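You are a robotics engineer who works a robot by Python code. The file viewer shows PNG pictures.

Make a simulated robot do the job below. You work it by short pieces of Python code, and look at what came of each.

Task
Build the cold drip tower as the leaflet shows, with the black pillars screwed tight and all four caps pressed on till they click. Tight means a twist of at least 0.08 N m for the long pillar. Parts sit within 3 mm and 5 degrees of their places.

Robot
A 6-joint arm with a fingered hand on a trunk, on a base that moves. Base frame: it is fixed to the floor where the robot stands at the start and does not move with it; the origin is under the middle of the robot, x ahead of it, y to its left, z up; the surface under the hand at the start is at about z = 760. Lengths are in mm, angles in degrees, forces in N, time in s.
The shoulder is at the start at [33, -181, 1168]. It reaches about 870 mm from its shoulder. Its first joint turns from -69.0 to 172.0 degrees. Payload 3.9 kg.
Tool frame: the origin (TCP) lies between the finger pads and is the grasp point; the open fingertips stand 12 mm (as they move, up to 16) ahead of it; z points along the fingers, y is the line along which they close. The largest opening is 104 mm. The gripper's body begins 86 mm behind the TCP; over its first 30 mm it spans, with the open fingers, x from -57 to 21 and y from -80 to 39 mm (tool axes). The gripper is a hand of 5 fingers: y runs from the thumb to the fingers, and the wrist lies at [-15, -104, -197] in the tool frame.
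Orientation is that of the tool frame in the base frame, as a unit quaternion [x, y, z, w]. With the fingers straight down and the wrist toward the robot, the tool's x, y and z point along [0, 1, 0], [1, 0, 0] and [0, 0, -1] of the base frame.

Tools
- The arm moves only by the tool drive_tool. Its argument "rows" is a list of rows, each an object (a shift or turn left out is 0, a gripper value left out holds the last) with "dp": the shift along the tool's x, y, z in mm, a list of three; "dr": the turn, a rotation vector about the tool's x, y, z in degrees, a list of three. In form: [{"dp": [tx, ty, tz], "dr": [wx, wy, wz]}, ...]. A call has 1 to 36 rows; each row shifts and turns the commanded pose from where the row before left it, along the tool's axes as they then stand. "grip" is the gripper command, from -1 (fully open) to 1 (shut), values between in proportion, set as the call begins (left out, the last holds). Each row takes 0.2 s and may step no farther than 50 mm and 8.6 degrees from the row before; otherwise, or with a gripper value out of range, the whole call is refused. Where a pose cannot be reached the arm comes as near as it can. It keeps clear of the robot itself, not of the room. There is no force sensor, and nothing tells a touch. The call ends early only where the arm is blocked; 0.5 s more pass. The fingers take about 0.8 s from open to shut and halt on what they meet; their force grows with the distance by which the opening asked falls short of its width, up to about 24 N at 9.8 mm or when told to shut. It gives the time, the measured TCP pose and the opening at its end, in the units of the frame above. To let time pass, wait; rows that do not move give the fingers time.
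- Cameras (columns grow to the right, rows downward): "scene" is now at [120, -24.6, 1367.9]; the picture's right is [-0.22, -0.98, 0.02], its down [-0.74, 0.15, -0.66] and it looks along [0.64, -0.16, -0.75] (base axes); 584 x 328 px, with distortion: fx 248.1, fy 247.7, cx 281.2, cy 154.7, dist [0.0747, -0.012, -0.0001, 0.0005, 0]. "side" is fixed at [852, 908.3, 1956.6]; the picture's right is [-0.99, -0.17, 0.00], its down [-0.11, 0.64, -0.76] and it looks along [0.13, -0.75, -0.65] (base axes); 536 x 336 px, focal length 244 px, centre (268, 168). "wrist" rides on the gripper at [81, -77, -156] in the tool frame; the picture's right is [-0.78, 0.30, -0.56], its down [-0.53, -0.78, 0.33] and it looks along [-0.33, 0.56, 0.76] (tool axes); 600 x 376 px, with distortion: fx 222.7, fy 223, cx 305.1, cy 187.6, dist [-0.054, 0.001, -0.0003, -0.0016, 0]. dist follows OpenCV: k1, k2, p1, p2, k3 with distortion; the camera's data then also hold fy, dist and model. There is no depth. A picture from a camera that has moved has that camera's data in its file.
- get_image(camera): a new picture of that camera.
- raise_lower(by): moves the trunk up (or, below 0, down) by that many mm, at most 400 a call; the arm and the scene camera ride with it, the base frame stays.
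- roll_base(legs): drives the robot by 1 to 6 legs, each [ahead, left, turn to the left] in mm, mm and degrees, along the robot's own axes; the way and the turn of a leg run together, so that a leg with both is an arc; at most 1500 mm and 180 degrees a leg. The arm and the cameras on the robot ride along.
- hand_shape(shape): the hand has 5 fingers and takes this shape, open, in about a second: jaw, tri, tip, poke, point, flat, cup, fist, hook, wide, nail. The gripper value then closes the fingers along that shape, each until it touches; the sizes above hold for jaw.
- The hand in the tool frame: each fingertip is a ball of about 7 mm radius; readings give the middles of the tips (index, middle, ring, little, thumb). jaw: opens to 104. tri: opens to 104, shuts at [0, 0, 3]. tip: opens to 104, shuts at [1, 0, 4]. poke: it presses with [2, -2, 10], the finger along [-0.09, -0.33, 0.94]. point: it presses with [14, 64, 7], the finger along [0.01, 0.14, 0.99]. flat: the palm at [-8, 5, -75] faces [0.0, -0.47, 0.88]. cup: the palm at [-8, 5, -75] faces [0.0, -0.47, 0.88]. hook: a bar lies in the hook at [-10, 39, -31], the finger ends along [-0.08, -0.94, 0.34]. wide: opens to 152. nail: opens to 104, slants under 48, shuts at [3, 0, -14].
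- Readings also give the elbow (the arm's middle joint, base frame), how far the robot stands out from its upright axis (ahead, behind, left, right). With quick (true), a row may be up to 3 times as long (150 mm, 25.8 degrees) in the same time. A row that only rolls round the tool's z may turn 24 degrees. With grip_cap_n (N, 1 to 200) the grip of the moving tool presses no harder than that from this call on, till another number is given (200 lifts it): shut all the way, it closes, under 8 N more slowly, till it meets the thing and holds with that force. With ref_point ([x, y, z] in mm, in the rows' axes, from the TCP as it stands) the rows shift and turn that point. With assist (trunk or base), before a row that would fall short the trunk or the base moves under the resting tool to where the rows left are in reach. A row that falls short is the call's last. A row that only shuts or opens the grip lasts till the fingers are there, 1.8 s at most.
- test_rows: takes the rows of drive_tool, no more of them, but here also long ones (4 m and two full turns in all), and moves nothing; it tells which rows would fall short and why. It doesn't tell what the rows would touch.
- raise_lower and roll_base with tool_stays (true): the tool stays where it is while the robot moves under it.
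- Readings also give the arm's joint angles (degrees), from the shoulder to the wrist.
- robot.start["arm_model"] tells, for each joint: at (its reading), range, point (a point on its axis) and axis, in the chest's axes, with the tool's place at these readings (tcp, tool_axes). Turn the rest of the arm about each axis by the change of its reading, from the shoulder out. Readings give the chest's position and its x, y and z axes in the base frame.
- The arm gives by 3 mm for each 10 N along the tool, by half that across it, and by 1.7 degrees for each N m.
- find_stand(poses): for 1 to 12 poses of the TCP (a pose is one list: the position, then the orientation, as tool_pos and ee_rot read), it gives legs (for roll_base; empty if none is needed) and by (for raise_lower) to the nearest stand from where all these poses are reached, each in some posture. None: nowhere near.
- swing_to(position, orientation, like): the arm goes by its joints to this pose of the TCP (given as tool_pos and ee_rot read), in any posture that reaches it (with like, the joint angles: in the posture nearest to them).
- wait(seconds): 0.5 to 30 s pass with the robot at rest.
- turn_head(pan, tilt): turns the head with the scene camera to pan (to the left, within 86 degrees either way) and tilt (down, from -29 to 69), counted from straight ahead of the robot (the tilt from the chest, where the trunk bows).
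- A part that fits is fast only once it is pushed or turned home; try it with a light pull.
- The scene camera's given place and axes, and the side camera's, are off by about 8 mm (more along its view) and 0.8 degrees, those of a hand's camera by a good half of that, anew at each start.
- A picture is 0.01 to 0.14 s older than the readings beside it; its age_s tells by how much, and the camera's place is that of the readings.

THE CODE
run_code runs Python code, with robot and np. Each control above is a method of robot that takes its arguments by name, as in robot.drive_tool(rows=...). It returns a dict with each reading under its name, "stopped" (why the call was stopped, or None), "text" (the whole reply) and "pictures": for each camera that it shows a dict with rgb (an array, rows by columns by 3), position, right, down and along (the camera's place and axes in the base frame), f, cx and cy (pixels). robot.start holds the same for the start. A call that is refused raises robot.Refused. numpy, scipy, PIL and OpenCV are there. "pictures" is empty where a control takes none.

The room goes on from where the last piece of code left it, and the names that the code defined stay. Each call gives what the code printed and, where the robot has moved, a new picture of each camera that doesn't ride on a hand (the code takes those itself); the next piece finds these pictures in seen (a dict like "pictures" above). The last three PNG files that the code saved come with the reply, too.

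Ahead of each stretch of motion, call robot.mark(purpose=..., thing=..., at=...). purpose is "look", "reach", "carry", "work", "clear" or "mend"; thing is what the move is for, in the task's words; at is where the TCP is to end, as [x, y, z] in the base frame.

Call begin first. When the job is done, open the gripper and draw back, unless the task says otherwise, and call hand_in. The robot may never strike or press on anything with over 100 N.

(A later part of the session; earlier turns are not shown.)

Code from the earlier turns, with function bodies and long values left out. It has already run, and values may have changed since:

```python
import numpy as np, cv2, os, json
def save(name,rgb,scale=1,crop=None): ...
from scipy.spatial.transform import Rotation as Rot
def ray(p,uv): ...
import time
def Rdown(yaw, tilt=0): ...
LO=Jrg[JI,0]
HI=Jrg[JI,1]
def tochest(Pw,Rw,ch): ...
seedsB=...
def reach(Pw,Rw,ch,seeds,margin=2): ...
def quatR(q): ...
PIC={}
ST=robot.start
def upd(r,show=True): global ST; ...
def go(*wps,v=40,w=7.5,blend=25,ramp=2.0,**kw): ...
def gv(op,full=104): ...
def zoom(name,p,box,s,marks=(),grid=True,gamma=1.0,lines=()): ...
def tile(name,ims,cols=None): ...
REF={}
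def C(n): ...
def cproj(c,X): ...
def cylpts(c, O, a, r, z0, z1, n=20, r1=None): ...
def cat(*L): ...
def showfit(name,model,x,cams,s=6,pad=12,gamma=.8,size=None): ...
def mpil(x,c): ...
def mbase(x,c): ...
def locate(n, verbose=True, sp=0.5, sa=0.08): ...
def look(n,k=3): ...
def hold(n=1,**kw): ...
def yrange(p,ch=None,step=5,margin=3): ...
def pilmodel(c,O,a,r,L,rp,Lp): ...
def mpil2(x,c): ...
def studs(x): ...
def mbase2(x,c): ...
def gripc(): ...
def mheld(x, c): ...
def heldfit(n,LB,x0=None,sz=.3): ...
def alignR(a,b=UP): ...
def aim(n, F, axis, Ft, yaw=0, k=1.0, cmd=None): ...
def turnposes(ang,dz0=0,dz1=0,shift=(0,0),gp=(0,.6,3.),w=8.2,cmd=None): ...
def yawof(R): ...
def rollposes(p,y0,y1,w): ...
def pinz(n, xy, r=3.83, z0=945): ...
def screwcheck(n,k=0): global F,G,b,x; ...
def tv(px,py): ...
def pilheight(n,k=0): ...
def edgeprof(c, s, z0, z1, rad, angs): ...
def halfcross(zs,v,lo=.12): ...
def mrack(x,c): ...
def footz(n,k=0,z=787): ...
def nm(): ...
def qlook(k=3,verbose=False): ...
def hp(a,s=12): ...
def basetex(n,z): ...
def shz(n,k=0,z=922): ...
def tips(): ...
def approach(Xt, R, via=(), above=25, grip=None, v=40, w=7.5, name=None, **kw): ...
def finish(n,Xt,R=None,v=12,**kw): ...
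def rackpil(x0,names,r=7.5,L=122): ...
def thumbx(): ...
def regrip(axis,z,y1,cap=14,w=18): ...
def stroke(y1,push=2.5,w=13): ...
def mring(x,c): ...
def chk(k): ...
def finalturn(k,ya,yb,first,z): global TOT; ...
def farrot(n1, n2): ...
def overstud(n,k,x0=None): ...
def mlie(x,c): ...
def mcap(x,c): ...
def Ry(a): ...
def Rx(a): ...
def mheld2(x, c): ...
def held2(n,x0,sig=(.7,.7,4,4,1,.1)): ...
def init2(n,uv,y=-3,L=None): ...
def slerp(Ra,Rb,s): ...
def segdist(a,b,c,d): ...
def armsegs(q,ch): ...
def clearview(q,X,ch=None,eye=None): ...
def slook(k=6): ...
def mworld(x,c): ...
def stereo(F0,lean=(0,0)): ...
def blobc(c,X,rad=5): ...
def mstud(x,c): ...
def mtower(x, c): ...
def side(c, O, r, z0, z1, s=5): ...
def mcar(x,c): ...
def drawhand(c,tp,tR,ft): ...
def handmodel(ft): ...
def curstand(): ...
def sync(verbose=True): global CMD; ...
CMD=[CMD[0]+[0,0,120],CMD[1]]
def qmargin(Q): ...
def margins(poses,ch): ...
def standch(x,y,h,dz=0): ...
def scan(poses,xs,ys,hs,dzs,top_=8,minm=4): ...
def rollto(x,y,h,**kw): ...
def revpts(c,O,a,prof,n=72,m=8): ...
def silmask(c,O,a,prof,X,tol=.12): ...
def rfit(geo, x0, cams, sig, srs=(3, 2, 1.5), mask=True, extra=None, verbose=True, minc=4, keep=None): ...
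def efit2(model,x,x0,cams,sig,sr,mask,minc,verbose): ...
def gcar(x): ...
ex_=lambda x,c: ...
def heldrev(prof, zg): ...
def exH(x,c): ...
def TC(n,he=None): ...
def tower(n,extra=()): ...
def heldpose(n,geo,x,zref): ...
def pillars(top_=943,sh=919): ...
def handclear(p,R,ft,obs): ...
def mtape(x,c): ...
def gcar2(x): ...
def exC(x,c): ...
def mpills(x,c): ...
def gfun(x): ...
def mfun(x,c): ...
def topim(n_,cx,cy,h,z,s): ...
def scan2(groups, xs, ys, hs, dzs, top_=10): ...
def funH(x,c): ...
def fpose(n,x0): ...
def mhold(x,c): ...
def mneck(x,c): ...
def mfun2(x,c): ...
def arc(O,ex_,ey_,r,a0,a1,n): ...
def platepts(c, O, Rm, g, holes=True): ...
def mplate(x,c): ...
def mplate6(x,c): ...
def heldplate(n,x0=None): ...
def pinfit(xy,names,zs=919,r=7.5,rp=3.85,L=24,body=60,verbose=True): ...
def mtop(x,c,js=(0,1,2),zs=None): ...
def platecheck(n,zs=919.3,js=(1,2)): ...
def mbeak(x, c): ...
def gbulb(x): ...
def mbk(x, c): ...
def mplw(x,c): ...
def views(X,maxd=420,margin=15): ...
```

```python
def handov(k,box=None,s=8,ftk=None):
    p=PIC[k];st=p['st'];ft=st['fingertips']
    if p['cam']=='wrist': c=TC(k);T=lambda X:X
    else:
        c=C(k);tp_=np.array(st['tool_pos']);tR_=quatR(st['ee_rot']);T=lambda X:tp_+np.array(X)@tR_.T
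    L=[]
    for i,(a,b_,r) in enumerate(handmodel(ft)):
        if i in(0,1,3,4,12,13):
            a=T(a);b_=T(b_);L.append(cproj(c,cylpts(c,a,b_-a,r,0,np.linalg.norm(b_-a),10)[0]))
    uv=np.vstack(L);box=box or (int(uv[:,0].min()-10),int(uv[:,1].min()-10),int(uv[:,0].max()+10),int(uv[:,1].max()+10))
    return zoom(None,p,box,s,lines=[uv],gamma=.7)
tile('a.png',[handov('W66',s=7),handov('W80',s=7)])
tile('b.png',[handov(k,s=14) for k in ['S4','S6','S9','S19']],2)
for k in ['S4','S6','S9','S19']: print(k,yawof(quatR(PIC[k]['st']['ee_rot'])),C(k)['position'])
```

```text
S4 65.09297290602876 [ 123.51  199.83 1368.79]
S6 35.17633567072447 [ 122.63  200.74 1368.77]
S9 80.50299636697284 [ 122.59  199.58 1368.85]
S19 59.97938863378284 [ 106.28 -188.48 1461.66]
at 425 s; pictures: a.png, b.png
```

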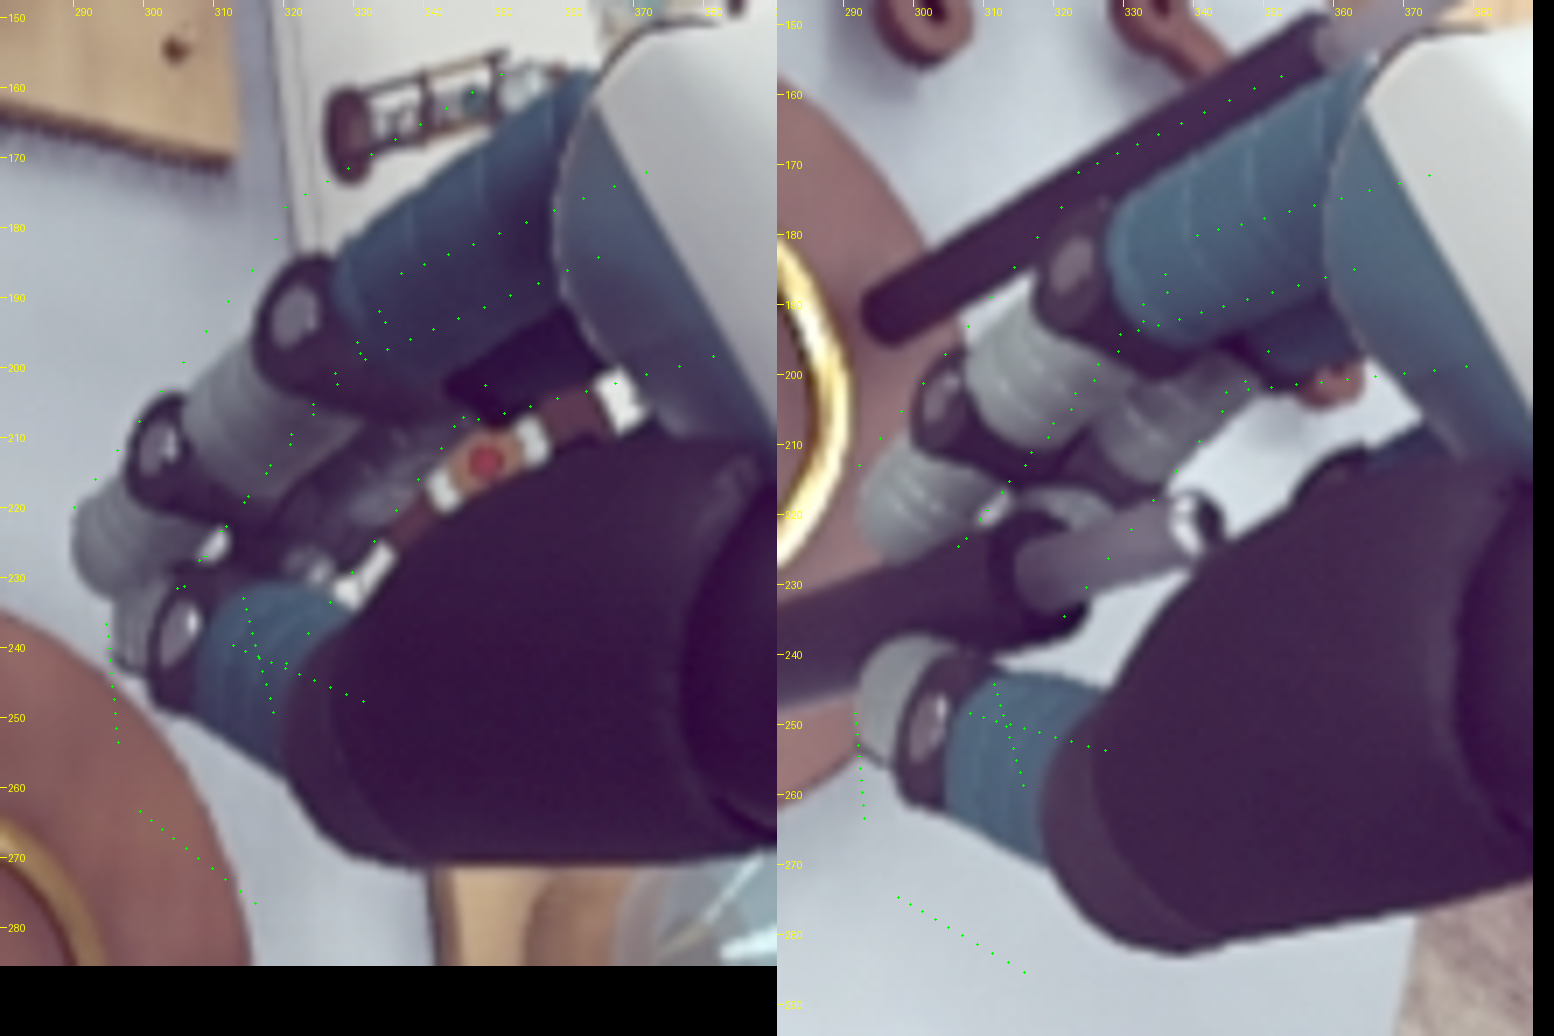

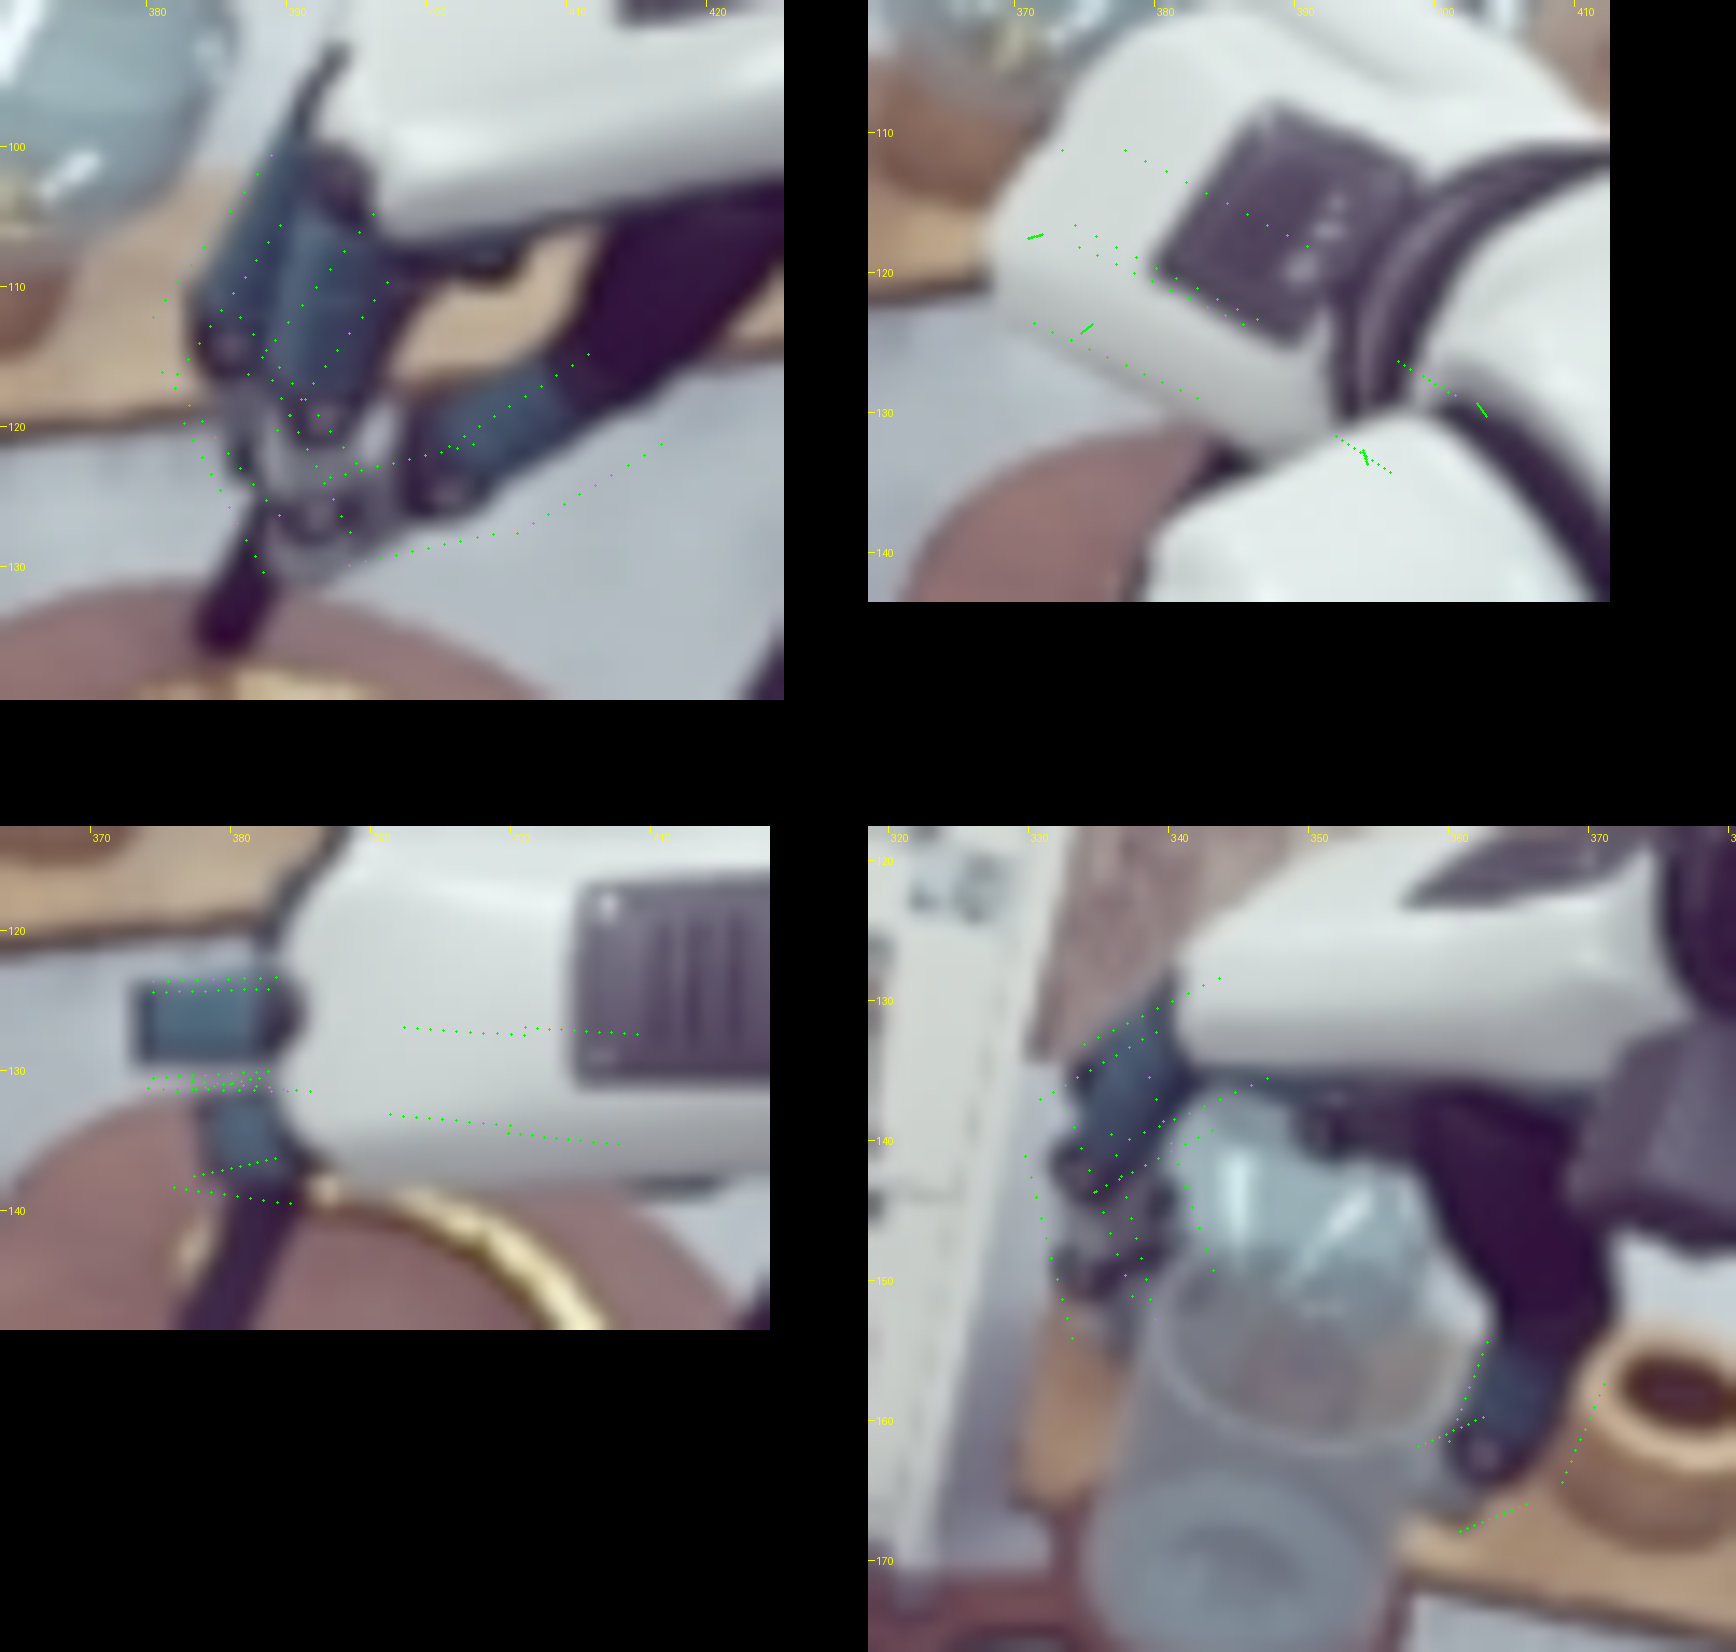

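```python
def toolray(k,uv):
    p=PIC[k]
    if p['cam']=='wrist': c=TC(k);return c['position'],ray(c,uv)
    c=C(k);st=p['st'];tp_=np.array(st['tool_pos']);tR_=quatR(st['ee_rot']);return tR_.T@(c['position']-tp_),tR_.T@ray(c,uv)
def tri2(rs):
    A=sum(np.eye(3)-np.outer(d,d)/(d@d) for _,d in rs);b=sum((np.eye(3)-np.outer(d,d)/(d@d))@o for o,d in rs);X=np.linalg.solve(A,b)
    return X,[np.linalg.norm(np.cross(X-o,d/np.linalg.norm(d))).round(1) for o,d in rs]
def onx(r,x): return r[0]+r[1]*(x-r[0][0])/r[1][0]
print(ray(TC('W66'),(304,237)))
for nm_,a,b_ in [('thumb ip',(303.5,237.5),(401.5,125)),('idx dip',(301,211),(392.5,126.5)),('idx pip',(320,192),(392.5,119))]:
    print(nm_,tri2([toolray('W66',a),toolray('S4',b_)]))
for nm_,uv,xx in [('thumb ip',(302,249),9),('idx dip',(304,203.5),18),('idx pip',(322,184),20.5)]:
    print('W80',nm_,[onx(toolray('W80',uv),xx+d).round(1) for d in(-2,0,2)])
```

```text
[-0.44  0.37  0.82]
thumb ip (array([ 10.67, -13.33, -18.02]), [np.float64(0.5), np.float64(0.5)])
idx dip (array([ 18.42,   6.87, -13.44]), [np.float64(0.1), np.float64(0.1)])
idx pip (array([ 19.37,  16.45, -36.48]), [np.float64(0.8), np.float64(0.8)])
W80 thumb ip [array([  7. , -20.4, -13.9]), array([  9. , -21.9, -17.6]), array([ 11. , -23.3, -21.2])]
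W80 idx dip [array([16. , 17.3, -8.6]), array([ 18. ,  14.6, -12.8]), array([ 20. ,  12. , -17.1])]
W80 idx pip [array([ 18.5,  26.4, -32.4]), array([ 20.5,  23.3, -36.1]), array([ 22.5,  20.3, -39.8])]
at 425 s; pictures: none, as the robot has not moved
```

```python
print(LO,HI)
for xy in[(682,66),(682,178),(620,234)]: print(xy,views([xy[0],xy[1],860],450))
```

```text
[ -66.  -23.    2. -164. -115. -172.] [170. 147. 144. 164. 115. 172.]
(682, 66) [('W1', 308, 87, 426, 34), ('W2', 130, 92, 352, 52), ('W2t', 130, 91, 352, 52), ('W3', 265, 227, 315, 63), ('W4', 249, 190, 215, 62), ('W5', 249, 193, 215, 62), ('W6', 152, 26, 389, 39), ('W45', 312, 277, 261, 54), ('W46', 320, 279, 243, 52), ('W66', 329, 105, 415, 32), ('W67', 324, 107, 421, 30), ('W68', 327, 107, 419, 30), ('W69', 326, 107, 419, 30), ('W70', 159, 92, 260, 31), ('W71', 144, 62, 244, 25), ('W72', 162, 112, 263, 35), ('W74', 337, 119, 412, 14), ('W75', 337, 119, 413, 14), ('W76', 341, 120, 412, 13), ('W78', 344, 107, 409, 30), ('W96', 459, 284, 450, 22), ('W97', 482, 283, 438, 19), ('W102', 186, 49, 425, 41), ('W107', 194, 19, 395, 35), ('W109', 190, 43, 420, 40)]
(682, 178) [('W1', 257, 39, 438, 33), ('W2', 56, 25, 417, 42), ('W2t', 56, 24, 417, 41), ('W3', 242, 153, 339, 56), ('W4', 168, 94, 245, 51), ('W5', 168, 97, 243, 51), ('W45', 245, 198, 236, 64), ('W46', 249, 193, 217, 62), ('W64', 297, 289, 251, 58), ('W65', 311, 292, 231, 54), ('W70', 20, 127, 290, 27), ('W72', 28, 149, 294, 30), ('W96', 437, 216, 437, 23), ('W97', 457, 211, 425, 19), ('W98', 430, 217, 442, 25)]
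(620, 234) [('W1', 204, 24, 408, 35), ('W3', 187, 119, 344, 55), ('W4', 46, 62, 260, 47), ('W5', 45, 65, 258, 47), ('W45', 149, 188, 223, 71), ('W46', 143, 181, 204, 70), ('W64', 219, 265, 219, 76), ('W65', 228, 267, 196, 74), ('W96', 408, 185, 385, 27), ('W97', 428, 178, 372, 22), ('W98', 402, 187, 391, 28)]
at 425 s; pictures: none, as the robot has not moved
```

```python
tile('a.png',[side(C(k),xy,18,760,930,6) for xy,k in [((682,66),'W70'),((682,66),'W72'),((682,66),'W107'),((682,178),'W70'),((620,234),'W4'),((621.1,122.2),'W70'),((621.1,122.2),'W71'),((621.1,122.2),'W72'),((621.1,122.2),'W4')]],9)
print(views([645,88,780],330));print(views([459,-19.5,770],330));print(views([492,182,770],330));print(views([580,30,785],300))
```

```text
[('W4', 187, 216, 279, 75), ('W5', 187, 218, 278, 76), ('W45', 248, 288, 312, 69), ('W46', 251, 290, 293, 68), ('W70', 174, 178, 286, 48), ('W71', 163, 163, 262, 44), ('W72', 177, 193, 293, 51)]
[('W70', 343, 290, 233, 73), ('W71', 354, 288, 204, 71), ('W72', 340, 303, 247, 75), ('W108', 15, 145, 326, 58)]
[('W45', 56, 345, 313, 74), ('W46', 43, 353, 295, 72), ('W97', 333, 235, 312, 47)]
[('W4', 171, 303, 266, 83), ('W5', 172, 306, 267, 83), ('W70', 244, 202, 241, 59), ('W71', 241, 189, 214, 56), ('W72', 244, 217, 251, 63), ('W87', 41, 221, 294, 70), ('W91', 22, 306, 286, 72)]
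at 425 s; pictures: a.png
```

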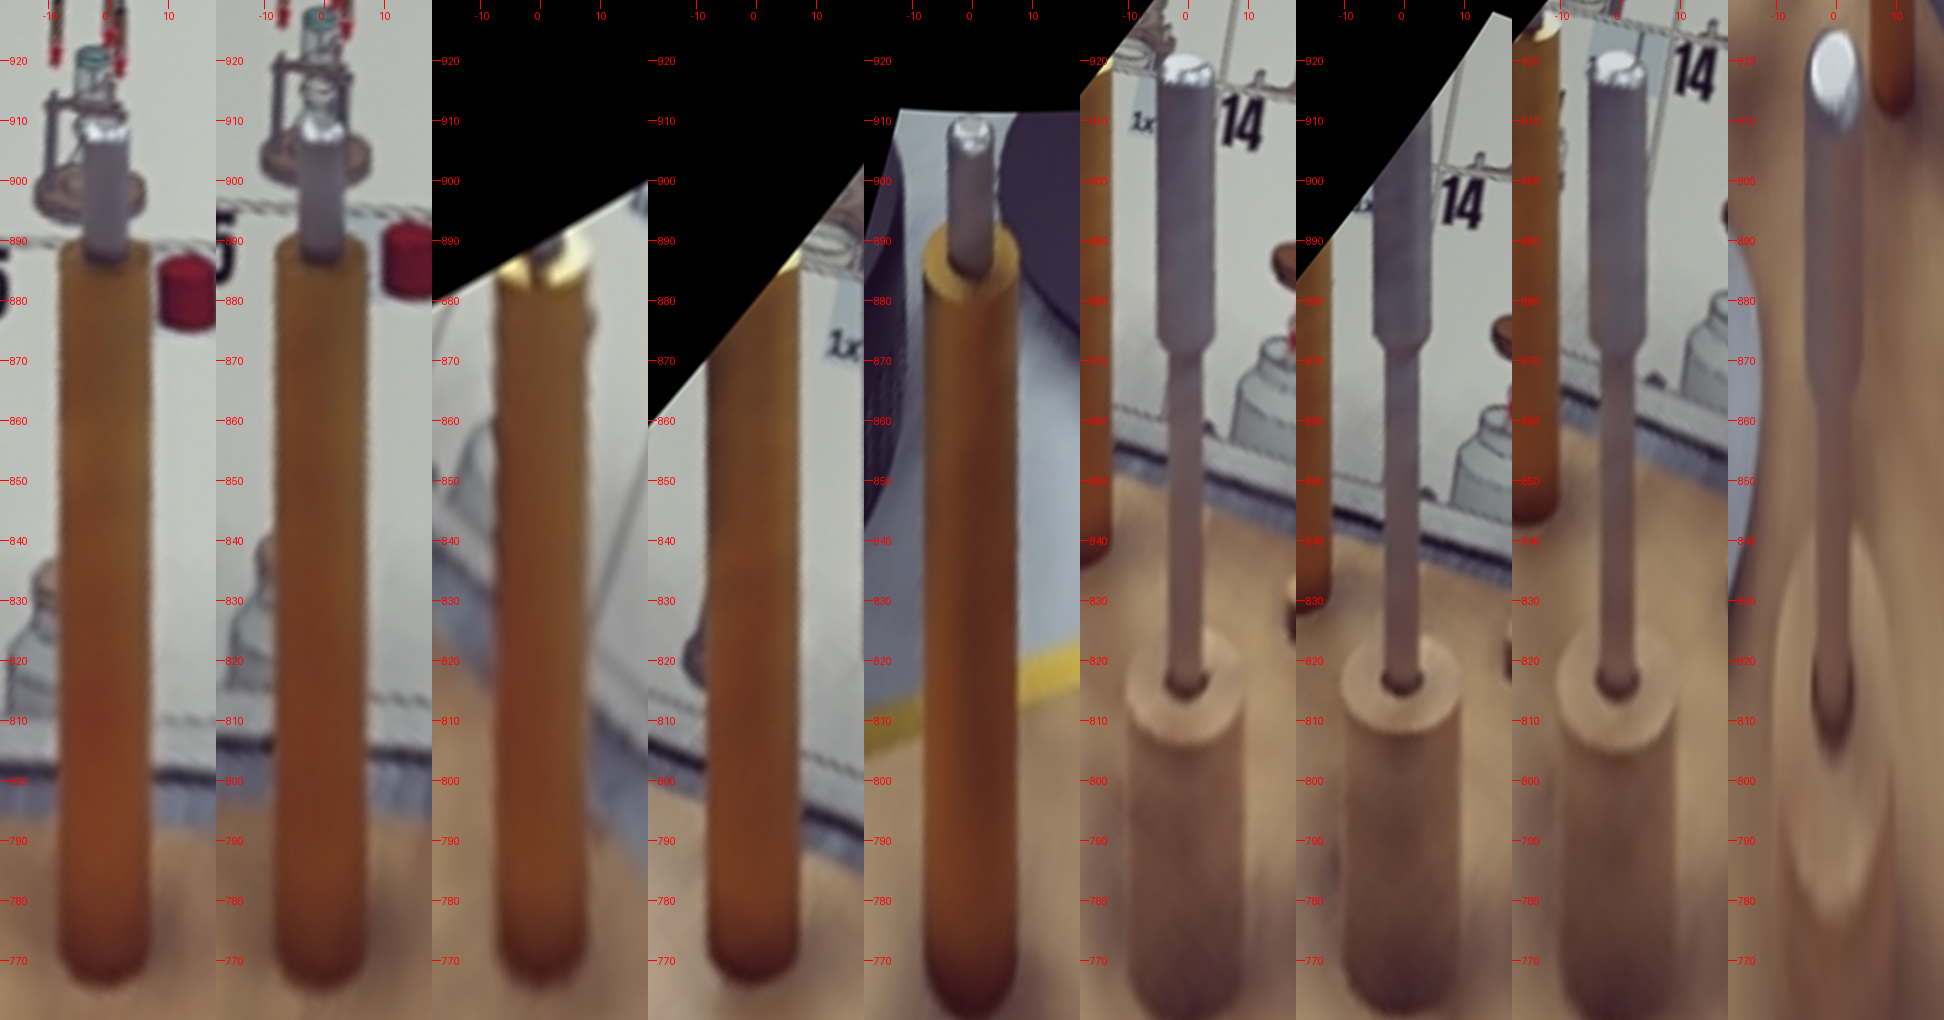

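```python
def scan3(groups,stands,top_=8):
    # groups: (name,[(pos,...)], [(yaw,tilt),...])
    Pw=[];Rw=[];ix=[]
    for gi,(nm_,pp,oo) in enumerate(groups):
        for yi,o in enumerate(oo):
            for p in pp: Pw.append(p);Rw.append(Rdown(*o));ix.append((gi,yi))
    Pw=np.array(Pw,float);Rw=np.array(Rw);ix=np.array(ix);Pc=[];Rc=[]
    for s in stands:
        a,b_=tochest(Pw,Rw,standch(*s));Pc.append(a);Rc.append(b_)
    Q=reach(np.vstack(Pc),np.vstack(Rc),(np.zeros(3),np.eye(3)),seedsB[:2],0);M=qmargin(Q).reshape(len(stands),-1);res=[]
    for si,s in enumerate(stands):
        r=[]
        for gi,(nm_,pp,oo) in enumerate(groups):
            m=[M[si][(ix[:,0]==gi)&(ix[:,1]==yi)].min() for yi in range(len(oo))];r.append((nm_,round(max(m)),oo[int(np.argmax(m))]))
        res.append((min(a[1] for a in r),sum(a[1]>3 for a in r),s,r))
    res.sort(key=lambda t:(-t[1],-t[0]))
    for t in res[:top_]: print(t[0],t[1],t[2],' '.join(f'{a}:{m}@{o}' for a,m,o in t[3]))
    return res
TC0=np.array([593.0,-231.6]);TA=-7.05
def pinxy(j,c=None,a=None):
    a=np.radians((TA if a is None else a)+120*j);return (TC0 if c is None else c)+65.9*np.array([np.cos(a),np.sin(a)])
Y=[(y,0) for y in(-20,0,20,40,60,80)]
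G1=[('filt',[[603,172,825],[603,172,900]],Y),('strn',[[459,-19.5,776],[459,-19.5,850]],Y),('o1',[[682,66,872],[682,66,910]],Y),('o2',[[682,178,872],[682,178,910]],Y),('o3',[[620,234,872],[620,234,910]],Y),
    ('ctr',[[593,-231.6,988],[593,-231.6,1065]],Y)]+[(f'p{j}',[[*pinxy(j),1028],[*pinxy(j),1060]],Y) for j in range(3)]
t0=time.time() if 'time' in globals() else 0
stands=[(x,y,h,dz) for x in(20,) for y in(-206,-100,0,100,200) for h in(0,15,30,45,60) for dz in(0,50,95)]
res=scan3(G1,stands,12)
print([ (t[0],t[3]) for t in res if t[2]==(20,-206,30,0)])
```

```text
22 9 (20, 200, 15, 95) filt:25@(80, 0) strn:39@(80, 0) o1:37@(60, 0) o2:27@(60, 0) o3:22@(80, 0) ctr:46@(40, 0) p0:45@(0, 0) p1:46@(40, 0) p2:40@(40, 0)
21 9 (20, 200, 15, 50) filt:22@(80, 0) strn:39@(80, 0) o1:34@(40, 0) o2:27@(60, 0) o3:21@(80, 0) ctr:44@(40, 0) p0:39@(0, 0) p1:36@(60, 0) p2:26@(60, 0)
17 9 (20, 200, 15, 0) filt:20@(60, 0) strn:30@(80, 0) o1:32@(40, 0) o2:28@(60, 0) o3:17@(80, 0) ctr:43@(40, 0) p0:33@(0, 0) p1:35@(60, 0) p2:24@(60, 0)
12 9 (20, 100, 15, 50) filt:16@(80, 0) strn:27@(80, 0) o1:29@(60, 0) o2:17@(60, 0) o3:12@(80, 0) ctr:42@(40, 0) p0:32@(20, 0) p1:32@(40, 0) p2:44@(60, 0)
12 9 (20, 100, 15, 95) filt:16@(80, 0) strn:25@(80, 0) o1:28@(60, 0) o2:14@(40, 0) o3:12@(80, 0) ctr:45@(40, 0) p0:38@(20, 0) p1:35@(40, 0) p2:44@(60, 0)
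11 9 (20, 100, 15, 0) filt:16@(80, 0) strn:24@(80, 0) o1:28@(60, 0) o2:19@(80, 0) o3:11@(80, 0) ctr:41@(40, 0) p0:27@(20, 0) p1:30@(40, 0) p2:13@(80, 0)
7 9 (20, 200, 0, 50) filt:12@(80, 0) strn:23@(60, 0) o1:20@(40, 0) o2:9@(40, 0) o3:7@(80, 0) ctr:26@(0, 0) p0:35@(-20, 0) p1:22@(20, 0) p2:31@(0, 0)
6 9 (20, 200, 0, 0) filt:11@(80, 0) strn:22@(40, 0) o1:23@(60, 0) o2:12@(60, 0) o3:6@(80, 0) ctr:20@(0, 0) p0:27@(0, 0) p1:16@(20, 0) p2:25@(0, 0)
5 9 (20, 200, 0, 95) filt:9@(60, 0) strn:22@(60, 0) o1:17@(20, 0) o2:6@(20, 0) o3:5@(60, 0) ctr:32@(0, 0) p0:40@(-20, 0) p1:28@(20, 0) p2:37@(0, 0)
3 8 (20, 0, 15, 0) filt:6@(80, 0) strn:10@(80, 0) o1:21@(80, 0) o2:8@(60, 0) o3:3@(80, 0) ctr:22@(40, 0) p0:17@(20, 0) p1:13@(40, 0) p2:37@(60, 0)
-1 8 (20, -100, 30, 0) filt:13@(80, 0) strn:11@(80, 0) o1:27@(80, 0) o2:15@(60, 0) o3:6@(60, 0) ctr:35@(80, 0) p0:35@(40, 0) p1:27@(80, 0) p2:-1@(-20, 0)
-1 7 (20, -100, 30, 50) filt:14@(80, 0) strn:11@(80, 0) o1:24@(60, 0) o2:-1@(-20, 0) o3:4@(40, 0) ctr:37@(80, 0) p0:38@(40, 0) p1:29@(80, 0) p2:-1@(-20, 0)
[(-1, [('filt', -1, (-20, 0)), ('strn', -1, (-20, 0)), ('o1', 15, (60, 0)), ('o2', -1, (-20, 0)), ('o3', -1, (-20, 0)), ('ctr', 14, (60, 0)), ('p0', 14, (60, 0)), ('p1', 3, (80, 0)), ('p2', 24, (80, 0))])]
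at 425 s; pictures: none, as the robot has not moved
```

```python
YT=[(y,t) for y in(-20,10,40,70) for t in(0,20,40)]
G2=[('plB',[[458,-429,780],[458,-429,900]],[(-2.8+d,0) for d in(-84,-36,36,84)]),('plBt',[[593,-231.6,1052],[593,-231.6,1088]],[(-7+d,0) for d in(-84,-36,36,84)]),
    ('cap',[[555,56,790],[612,29,790],[576,2,790]],Y)]+[(f'c{j}',[[*pinxy(j),1070],[*pinxy(j),1100]],Y) for j in range(3)]+[
    ('bulb',[[802,-234.6,893],[802,-234.6,960]],Y),('bulbt',[[593,-231.6,1138],[593,-231.6,1190]],Y),
    ('rod',[[621,122,905],[621,122,960]],YT),('rodt',[[593,-231.6,1165],[593,-231.6,1295]],YT),('lid',[[492,182,775]],Y),('lidt',[[593,-231.6,1152],[593,-231.6,1210]],Y),('red',[[645,88,783]],Y)]
stands=[(10,y,h,95) for y in(150,200,250,300) for h in(5,15,25,35)]
res=scan3(G1+G2,stands,8)
```

```text
-1 21 (10, 150, 15, 95) filt:22@(80, 0) strn:32@(80, 0) o1:30@(40, 0) o2:19@(40, 0) o3:17@(80, 0) ctr:47@(20, 0) p0:40@(0, 0) p1:42@(40, 0) p2:49@(40, 0) plB:36@(-86.8, 0) plBt:50@(29, 0) cap:23@(60, 0) c0:35@(0, 0) c1:40@(40, 0) c2:32@(60, 0) bulb:-1@(-20, 0) bulbt:41@(20, 0) rod:36@(70, 40) rodt:15@(70, 40) lid:8@(80, 0) lidt:36@(20, 0) red:25@(40, 0)
-1 21 (10, 200, 5, 95) filt:14@(60, 0) strn:27@(60, 0) o1:22@(20, 0) o2:11@(20, 0) o3:10@(60, 0) ctr:35@(0, 0) p0:40@(0, 0) p1:33@(20, 0) p2:44@(0, 0) plB:30@(-38.8, 0) plBt:29@(29, 0) cap:17@(40, 0) c0:35@(0, 0) c1:28@(20, 0) c2:39@(0, 0) bulb:-1@(-20, 0) bulbt:19@(0, 0) rod:30@(70, 20) rodt:43@(40, 40) lid:7@(80, 0) lidt:16@(0, 0) red:20@(20, 0)
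-1 21 (10, 200, 15, 95) filt:26@(80, 0) strn:39@(60, 0) o1:35@(40, 0) o2:24@(40, 0) o3:22@(80, 0) ctr:55@(20, 0) p0:44@(0, 0) p1:49@(40, 0) p2:54@(40, 0) plB:25@(-38.8, 0) plBt:51@(29, 0) cap:28@(60, 0) c0:39@(0, 0) c1:47@(40, 0) c2:45@(40, 0) bulb:-1@(-20, 0) bulbt:47@(20, 0) rod:42@(70, 40) rodt:6@(-20, 0) lid:13@(80, 0) lidt:40@(20, 0) red:30@(40, 0)
-1 20 (10, 250, 5, 95) filt:19@(60, 0) strn:33@(60, 0) o1:27@(20, 0) o2:17@(40, 0) o3:15@(60, 0) ctr:39@(0, 0) p0:44@(-20, 0) p1:36@(20, 0) p2:46@(0, 0) plB:-1@(-86.8, 0) plBt:29@(29, 0) cap:23@(40, 0) c0:39@(-20, 0) c1:32@(20, 0) c2:41@(0, 0) bulb:-1@(-20, 0) bulbt:23@(0, 0) rod:33@(70, 20) rodt:40@(10, 20) lid:12@(80, 0) lidt:20@(0, 0) red:25@(20, 0)
-1 20 (10, 250, 15, 95) filt:28@(80, 0) strn:45@(60, 0) o1:40@(40, 0) o2:29@(40, 0) o3:27@(80, 0) ctr:56@(20, 0) p0:46@(0, 0) p1:55@(40, 0) p2:41@(40, 0) plB:-1@(-86.8, 0) plBt:47@(29, 0) cap:34@(60, 0) c0:41@(0, 0) c1:56@(40, 0) c2:39@(40, 0) bulb:-1@(-20, 0) bulbt:41@(20, 0) rod:42@(70, 40) rodt:33@(40, 20) lid:18@(80, 0) lidt:37@(20, 0) red:35@(40, 0)
-1 20 (10, 300, 5, 95) filt:25@(60, 0) strn:38@(60, 0) o1:32@(20, 0) o2:21@(40, 0) o3:20@(60, 0) ctr:41@(0, 0) p0:33@(-20, 0) p1:41@(0, 0) p2:46@(-20, 0) plB:-1@(-86.8, 0) plBt:32@(-43, 0) cap:23@(20, 0) c0:39@(-20, 0) c1:36@(0, 0) c2:41@(-20, 0) bulb:-1@(-20, 0) bulbt:26@(0, 0) rod:33@(40, 40) rodt:39@(10, 20) lid:18@(80, 0) lidt:23@(0, 0) red:24@(0, 0)
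-1 19 (10, 150, 5, 95) filt:9@(60, 0) strn:22@(80, 0) o1:20@(40, 0) o2:-1@(-20, 0) o3:6@(60, 0) ctr:32@(20, 0) p0:37@(0, 0) p1:28@(20, 0) p2:39@(20, 0) plB:46@(-38.8, 0) plBt:27@(29, 0) cap:11@(40, 0) c0:32@(0, 0) c1:23@(20, 0) c2:35@(20, 0) bulb:-1@(-20, 0) bulbt:16@(20, 0) rod:29@(70, 40) rodt:46@(40, 40) lid:3@(80, 0) lidt:13@(20, 0) red:11@(0, 0)
-1 19 (10, 250, 25, 95) filt:33@(60, 0) strn:41@(80, 0) o1:46@(40, 0) o2:41@(60, 0) o3:31@(80, 0) ctr:31@(60, 0) p0:56@(20, 0) p1:31@(80, 0) p2:29@(60, 0) plB:-1@(-86.8, 0) plBt:6@(-91, 0) cap:45@(60, 0) c0:59@(20, 0) c1:9@(80, 0) c2:31@(60, 0) bulb:-1@(-20, 0) bulbt:21@(60, 0) rod:51@(70, 20) rodt:-1@(-20, 0) lid:29@(80, 0) lidt:4@(60, 0) red:39@(40, 0)
at 425 s; pictures: none, as the robot has not moved
```

```python
def handmodel(ft):
    ft=np.array(ft,float);caps=[]
    MCP=np.array([[13,27,-66],[-7,29,-65],[-27,27,-66],[-46,22,-70.]]);LL=[(34,43),(37,45),(38,44),(32,37)]
    for m,t,(a,b_) in zip(MCP,ft[:4],LL):
        d=t-m;D=np.linalg.norm(d);u=d/D;nrm=np.cross(u,[1,0,0]);nrm/=np.linalg.norm(nrm)
        b_=b_*(.95 if D>55 else .62);xx=np.clip((a*a-b_*b_+D*D)/(2*D),-a,a);pip=m+u*xx+nrm*np.sqrt(a*a-xx*xx)
        m2=m+[0,1,-10]
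        caps+=[(m,pip,9.5),(pip,t,8),(m2,m2+[-(m[0]+15)*.15,-80,-43],12.5)]
    t=ft[4];ip=np.array([1,t[1]*.9-11,-18]);mp=np.array([3,t[1]*.5-26,-46]);caps+=[(t,ip,8),(ip,mp,9.5),(mp,np.array([3,-30,-90]),16)]
    caps+=[(np.array([81,-77,-156.]),np.array([60,-90,-190.]),26),(np.array([-15,-60,-150.]),np.array([-15,-104,-197.]),45)]
    return caps
def FT(op): 
    return [[8.5,op/2+6,3.8],[-8.5,op/2+6,4.1],[-25,-7,-56],[-36.5,-8,-62],[0,-op/2-7.5,2.7]]
def vcyl(xy,z0,z1,r): return (np.array([xy[0],xy[1],z0*1.]),np.array([xy[0],xy[1],z1-r*.5]),r)
def Rl(yaw,tilt=0,lean=0):
    # lean>0: the hand's top moves toward the tool's +x
    return Rdown(yaw,tilt)@Rot.from_euler('y',-lean,degrees=True).as_matrix()
print(Rl(0,0,10)@[0,0,-1],Rl(0,10,0)@[0,0,-1])
ORG=[(682,66),(682,178),(620,234)]
def rackobs(org=ORG,rod=True):
    o=[]
    for xy in org: o+=[vcyl(xy,772,886.5,7.5),vcyl(xy,880,908,4)]
    if rod: o+=[vcyl((621.1,122.2),772,918,5),vcyl((621.1,122.2),772,816,10)]
    return o
pF=np.array([603,172.4,827.5])
for lean in(0,8,12,16):
    print(lean,[(y,round(handclear(pF,Rl(y,0,lean),FT(26),rackobs())[0])) for y in(40,50,60,70,80,90,100,110)])
for tilt in(10,20,30):
    print('tilt',tilt,[(y,round(handclear(pF,Rl(y,tilt,0),FT(26),rackobs())[0])) for y in(-40,-20,0,20,40,60,80)])
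tile('a.png',[handov('W66',s=6),handov('W117',s=5),handov('S4',s=14),handov('S19',s=14)],2)
```

```text
[0.   0.17 0.98] [-0.17  0.    0.98]
0 [(40, -4), (50, -1), (60, 3), (70, 6), (80, 3), (90, 3), (100, -1), (110, -4)]
8 [(40, 9), (50, 8), (60, 9), (70, 5), (80, 3), (90, 6), (100, 4), (110, -2)]
12 [(40, 8), (50, 7), (60, 8), (70, 4), (80, 4), (90, 7), (100, 6), (110, 0)]
16 [(40, 6), (50, 6), (60, 7), (70, 4), (80, 4), (90, 9), (100, 9), (110, 2)]
tilt 10 [(-40, 7), (-20, 7), (0, -7), (20, -10), (40, -11), (60, -8), (80, -6)]
tilt 20 [(-40, 10), (-20, 19), (0, 7), (20, -8), (40, -13), (60, -14), (80, -17)]
tilt 30 [(-40, 16), (-20, 21), (0, 20), (20, 3), (40, -13), (60, -13), (80, -17)]
at 425 s; pictures: a.png
```

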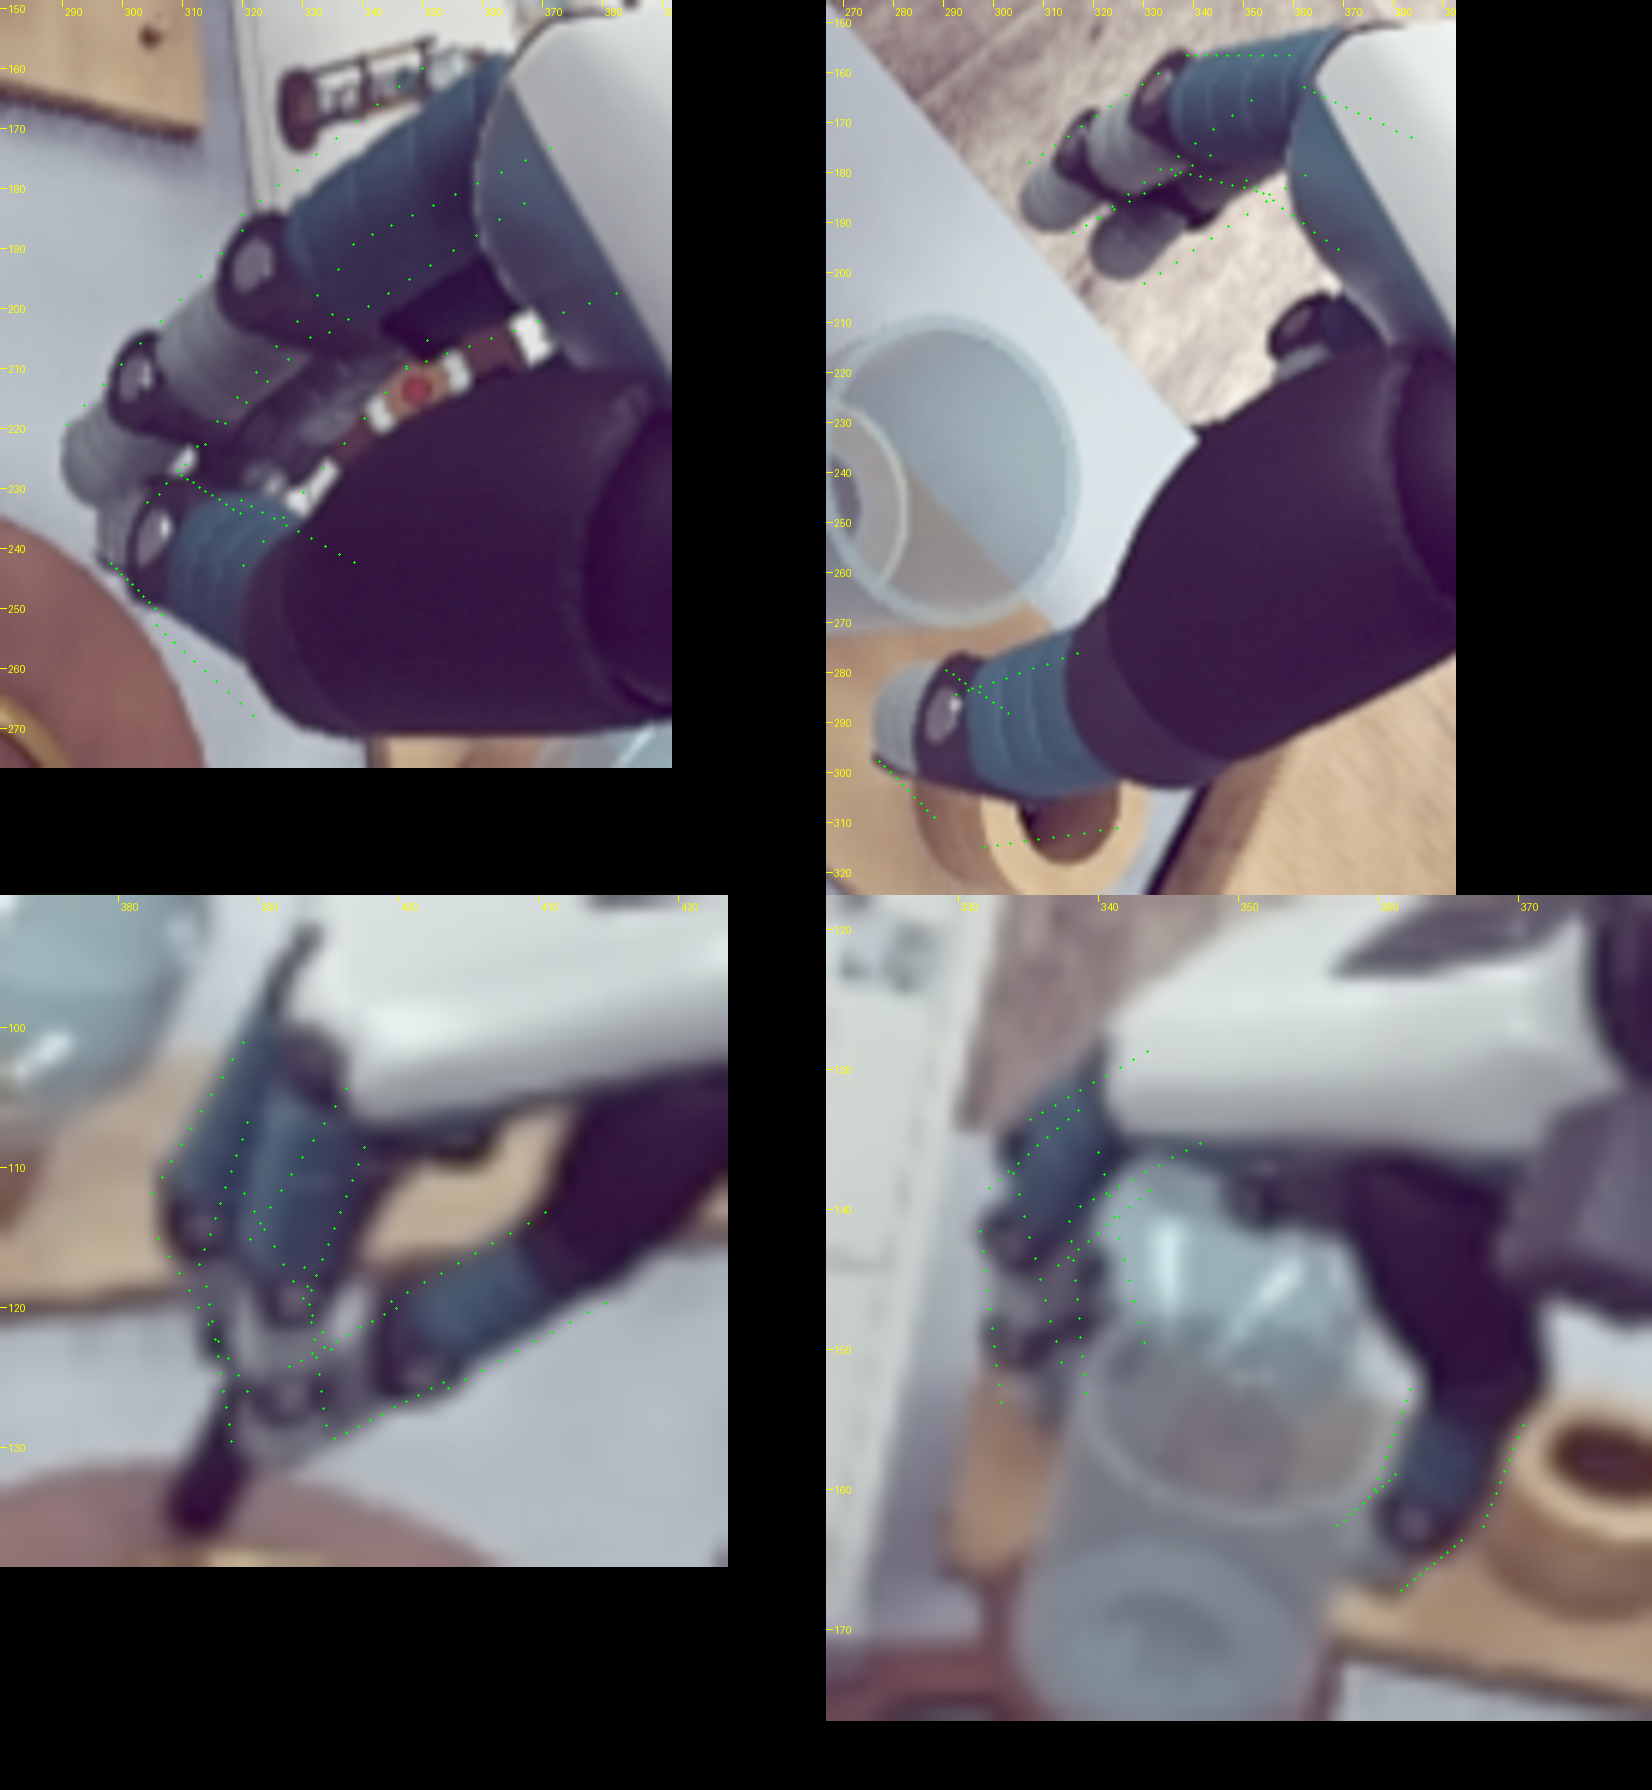

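```python
chN=standch(12,195,13,95)
opts=[(y,t,l) for y in range(-80,121,10) for t in(-5,0,5,10,15) for l in(-15,-10,-5,0,5,10,15)]
m,Q=margins([(pF,Rl(*o)) for o in opts],chN)
res=[]
ob=rackobs()
for o,mm in zip(opts,m):
    if mm>4: res.append((round(handclear(pF,Rl(*o),FT(24),ob)[0],1),o,round(mm),handclear(pF,Rl(*o),FT(24),ob)[1]))
res.sort(reverse=True)
for t in(-5,0,5,10,15): print(t,[r for r in res if r[1][1]==t][:6])
```

```text
-5 [(np.float64(10.7), (100, -5, 15), 21, 14), (np.float64(9.7), (20, -5, 10), 5, 2), (np.float64(8.2), (40, -5, 5), 11, 2), (np.float64(7.9), (100, -5, 10), 24, 14), (np.float64(7.3), (60, -5, 0), 19, 0), (np.float64(7.1), (10, -5, 10), 4, 9)]
0 [(np.float64(9.4), (60, 0, 10), 13, 3), (np.float64(9.2), (40, 0, 10), 7, 0), (np.float64(9.2), (30, 0, 10), 5, 2), (np.float64(8.7), (90, 0, 15), 20, 3), (np.float64(8.2), (100, 0, 15), 24, 14), (np.float64(7.9), (50, 0, 10), 10, 0)]
5 [(np.float64(10.9), (-40, 5, 10), 6, 3), (np.float64(10.4), (-30, 5, 15), 5, 11), (np.float64(9.9), (60, 5, 15), 11, 3), (np.float64(9.8), (90, 5, 15), 23, 11), (np.float64(9.5), (50, 5, 15), 8, 0), (np.float64(9.3), (40, 5, 15), 4, 0)]
10 [(np.float64(12.3), (50, 10, 15), 8, 0), (np.float64(11.8), (-40, 10, 10), 5, 3), (np.float64(11.5), (40, 10, 15), 4, 0), (np.float64(10.7), (60, 10, 15), 12, 11), (np.float64(7.7), (70, 10, 15), 17, 11), (np.float64(6.1), (40, 10, 10), 7, 11)]
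15 [(np.float64(13.3), (-40, 15, 10), 4, 3), (np.float64(10.4), (50, 15, 15), 8, 11), (np.float64(7.3), (60, 15, 15), 13, 11), (np.float64(7.0), (-50, 15, 5), 6, 3), (np.float64(4.4), (-60, 15, -5), 5, 3), (np.float64(4.1), (40, 15, 10), 7, 11)]
at 425 s; pictures: none, as the robot has not moved
```

```python
robot.mark(purpose='clear',thing='glass beaker',at=[593,-231,1110])
hold(1,grip=gv(72))
go((CMD[0]+[0,0,30],CMD[1]),v=20)
r=upd(robot.raise_lower(by=92));print(r['chest position'],r['trunk travel left (down, up)'])
robot.mark(purpose='reach',thing='filter',at=[603,172.4,827.5])
rollto(12,195,13)
print(CMD[0],yawof(CMD[1]),ST['joint angles'],ST['chest position'])
n=qlook(verbose=True);s_=slook()
save('b.png',PIC[n]['rgb'],2)
```

```text
t 427.4 stop None pos [593.3, -229.7, 987.5] err [0.28 1.31 0.31] rot err [-0.02  0.04  0.09] open 70.9 j [21.6, 35.0, 0.0, 116.3, 50.6, -94.3, -8.6]
t 428.5 stop None pos [592.8, -231.3, 1017.9] err [-0.22 -0.29  0.71] rot err [-0.02  0.04  0.09] open 70.9 j [25.0, 36.6, 0.0, 117.7, 53.2, -97.7, -6.0]
t 430.2 stop None pos [591.7, -230.3, 1107.9] q [0.258, 0.966, -0.006, 0.005] open 70.9 j [24.8, 34.7, 0.0, 115.9, 51.7, -98.5, -7.5]
[-2.5, -224.1, 1348.2] [-452.0, 6.0]
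stand [8.7, 196.2, 13.2] stop None tool [549.2, 6.0, 1107.9] open 70.9
[ 549.21    9.59 1108.85] 43.40228079455396 [24.9, 35.0, 0.0, 115.8, 52.0, -98.4, -7.5] [-18.2, 184.3, 1347.6]
W122: 49 lm, corr [ 0.36  0.07 -0.66 -0.05  0.02 -0.05] med 0.06 tool [ 548.23    5.24 1108.65] vs cmd [-0.98 -4.34 -0.2 ] [ 0.1  -0.    0.01]
at 433 s; pictures: scene, side, b.png
```

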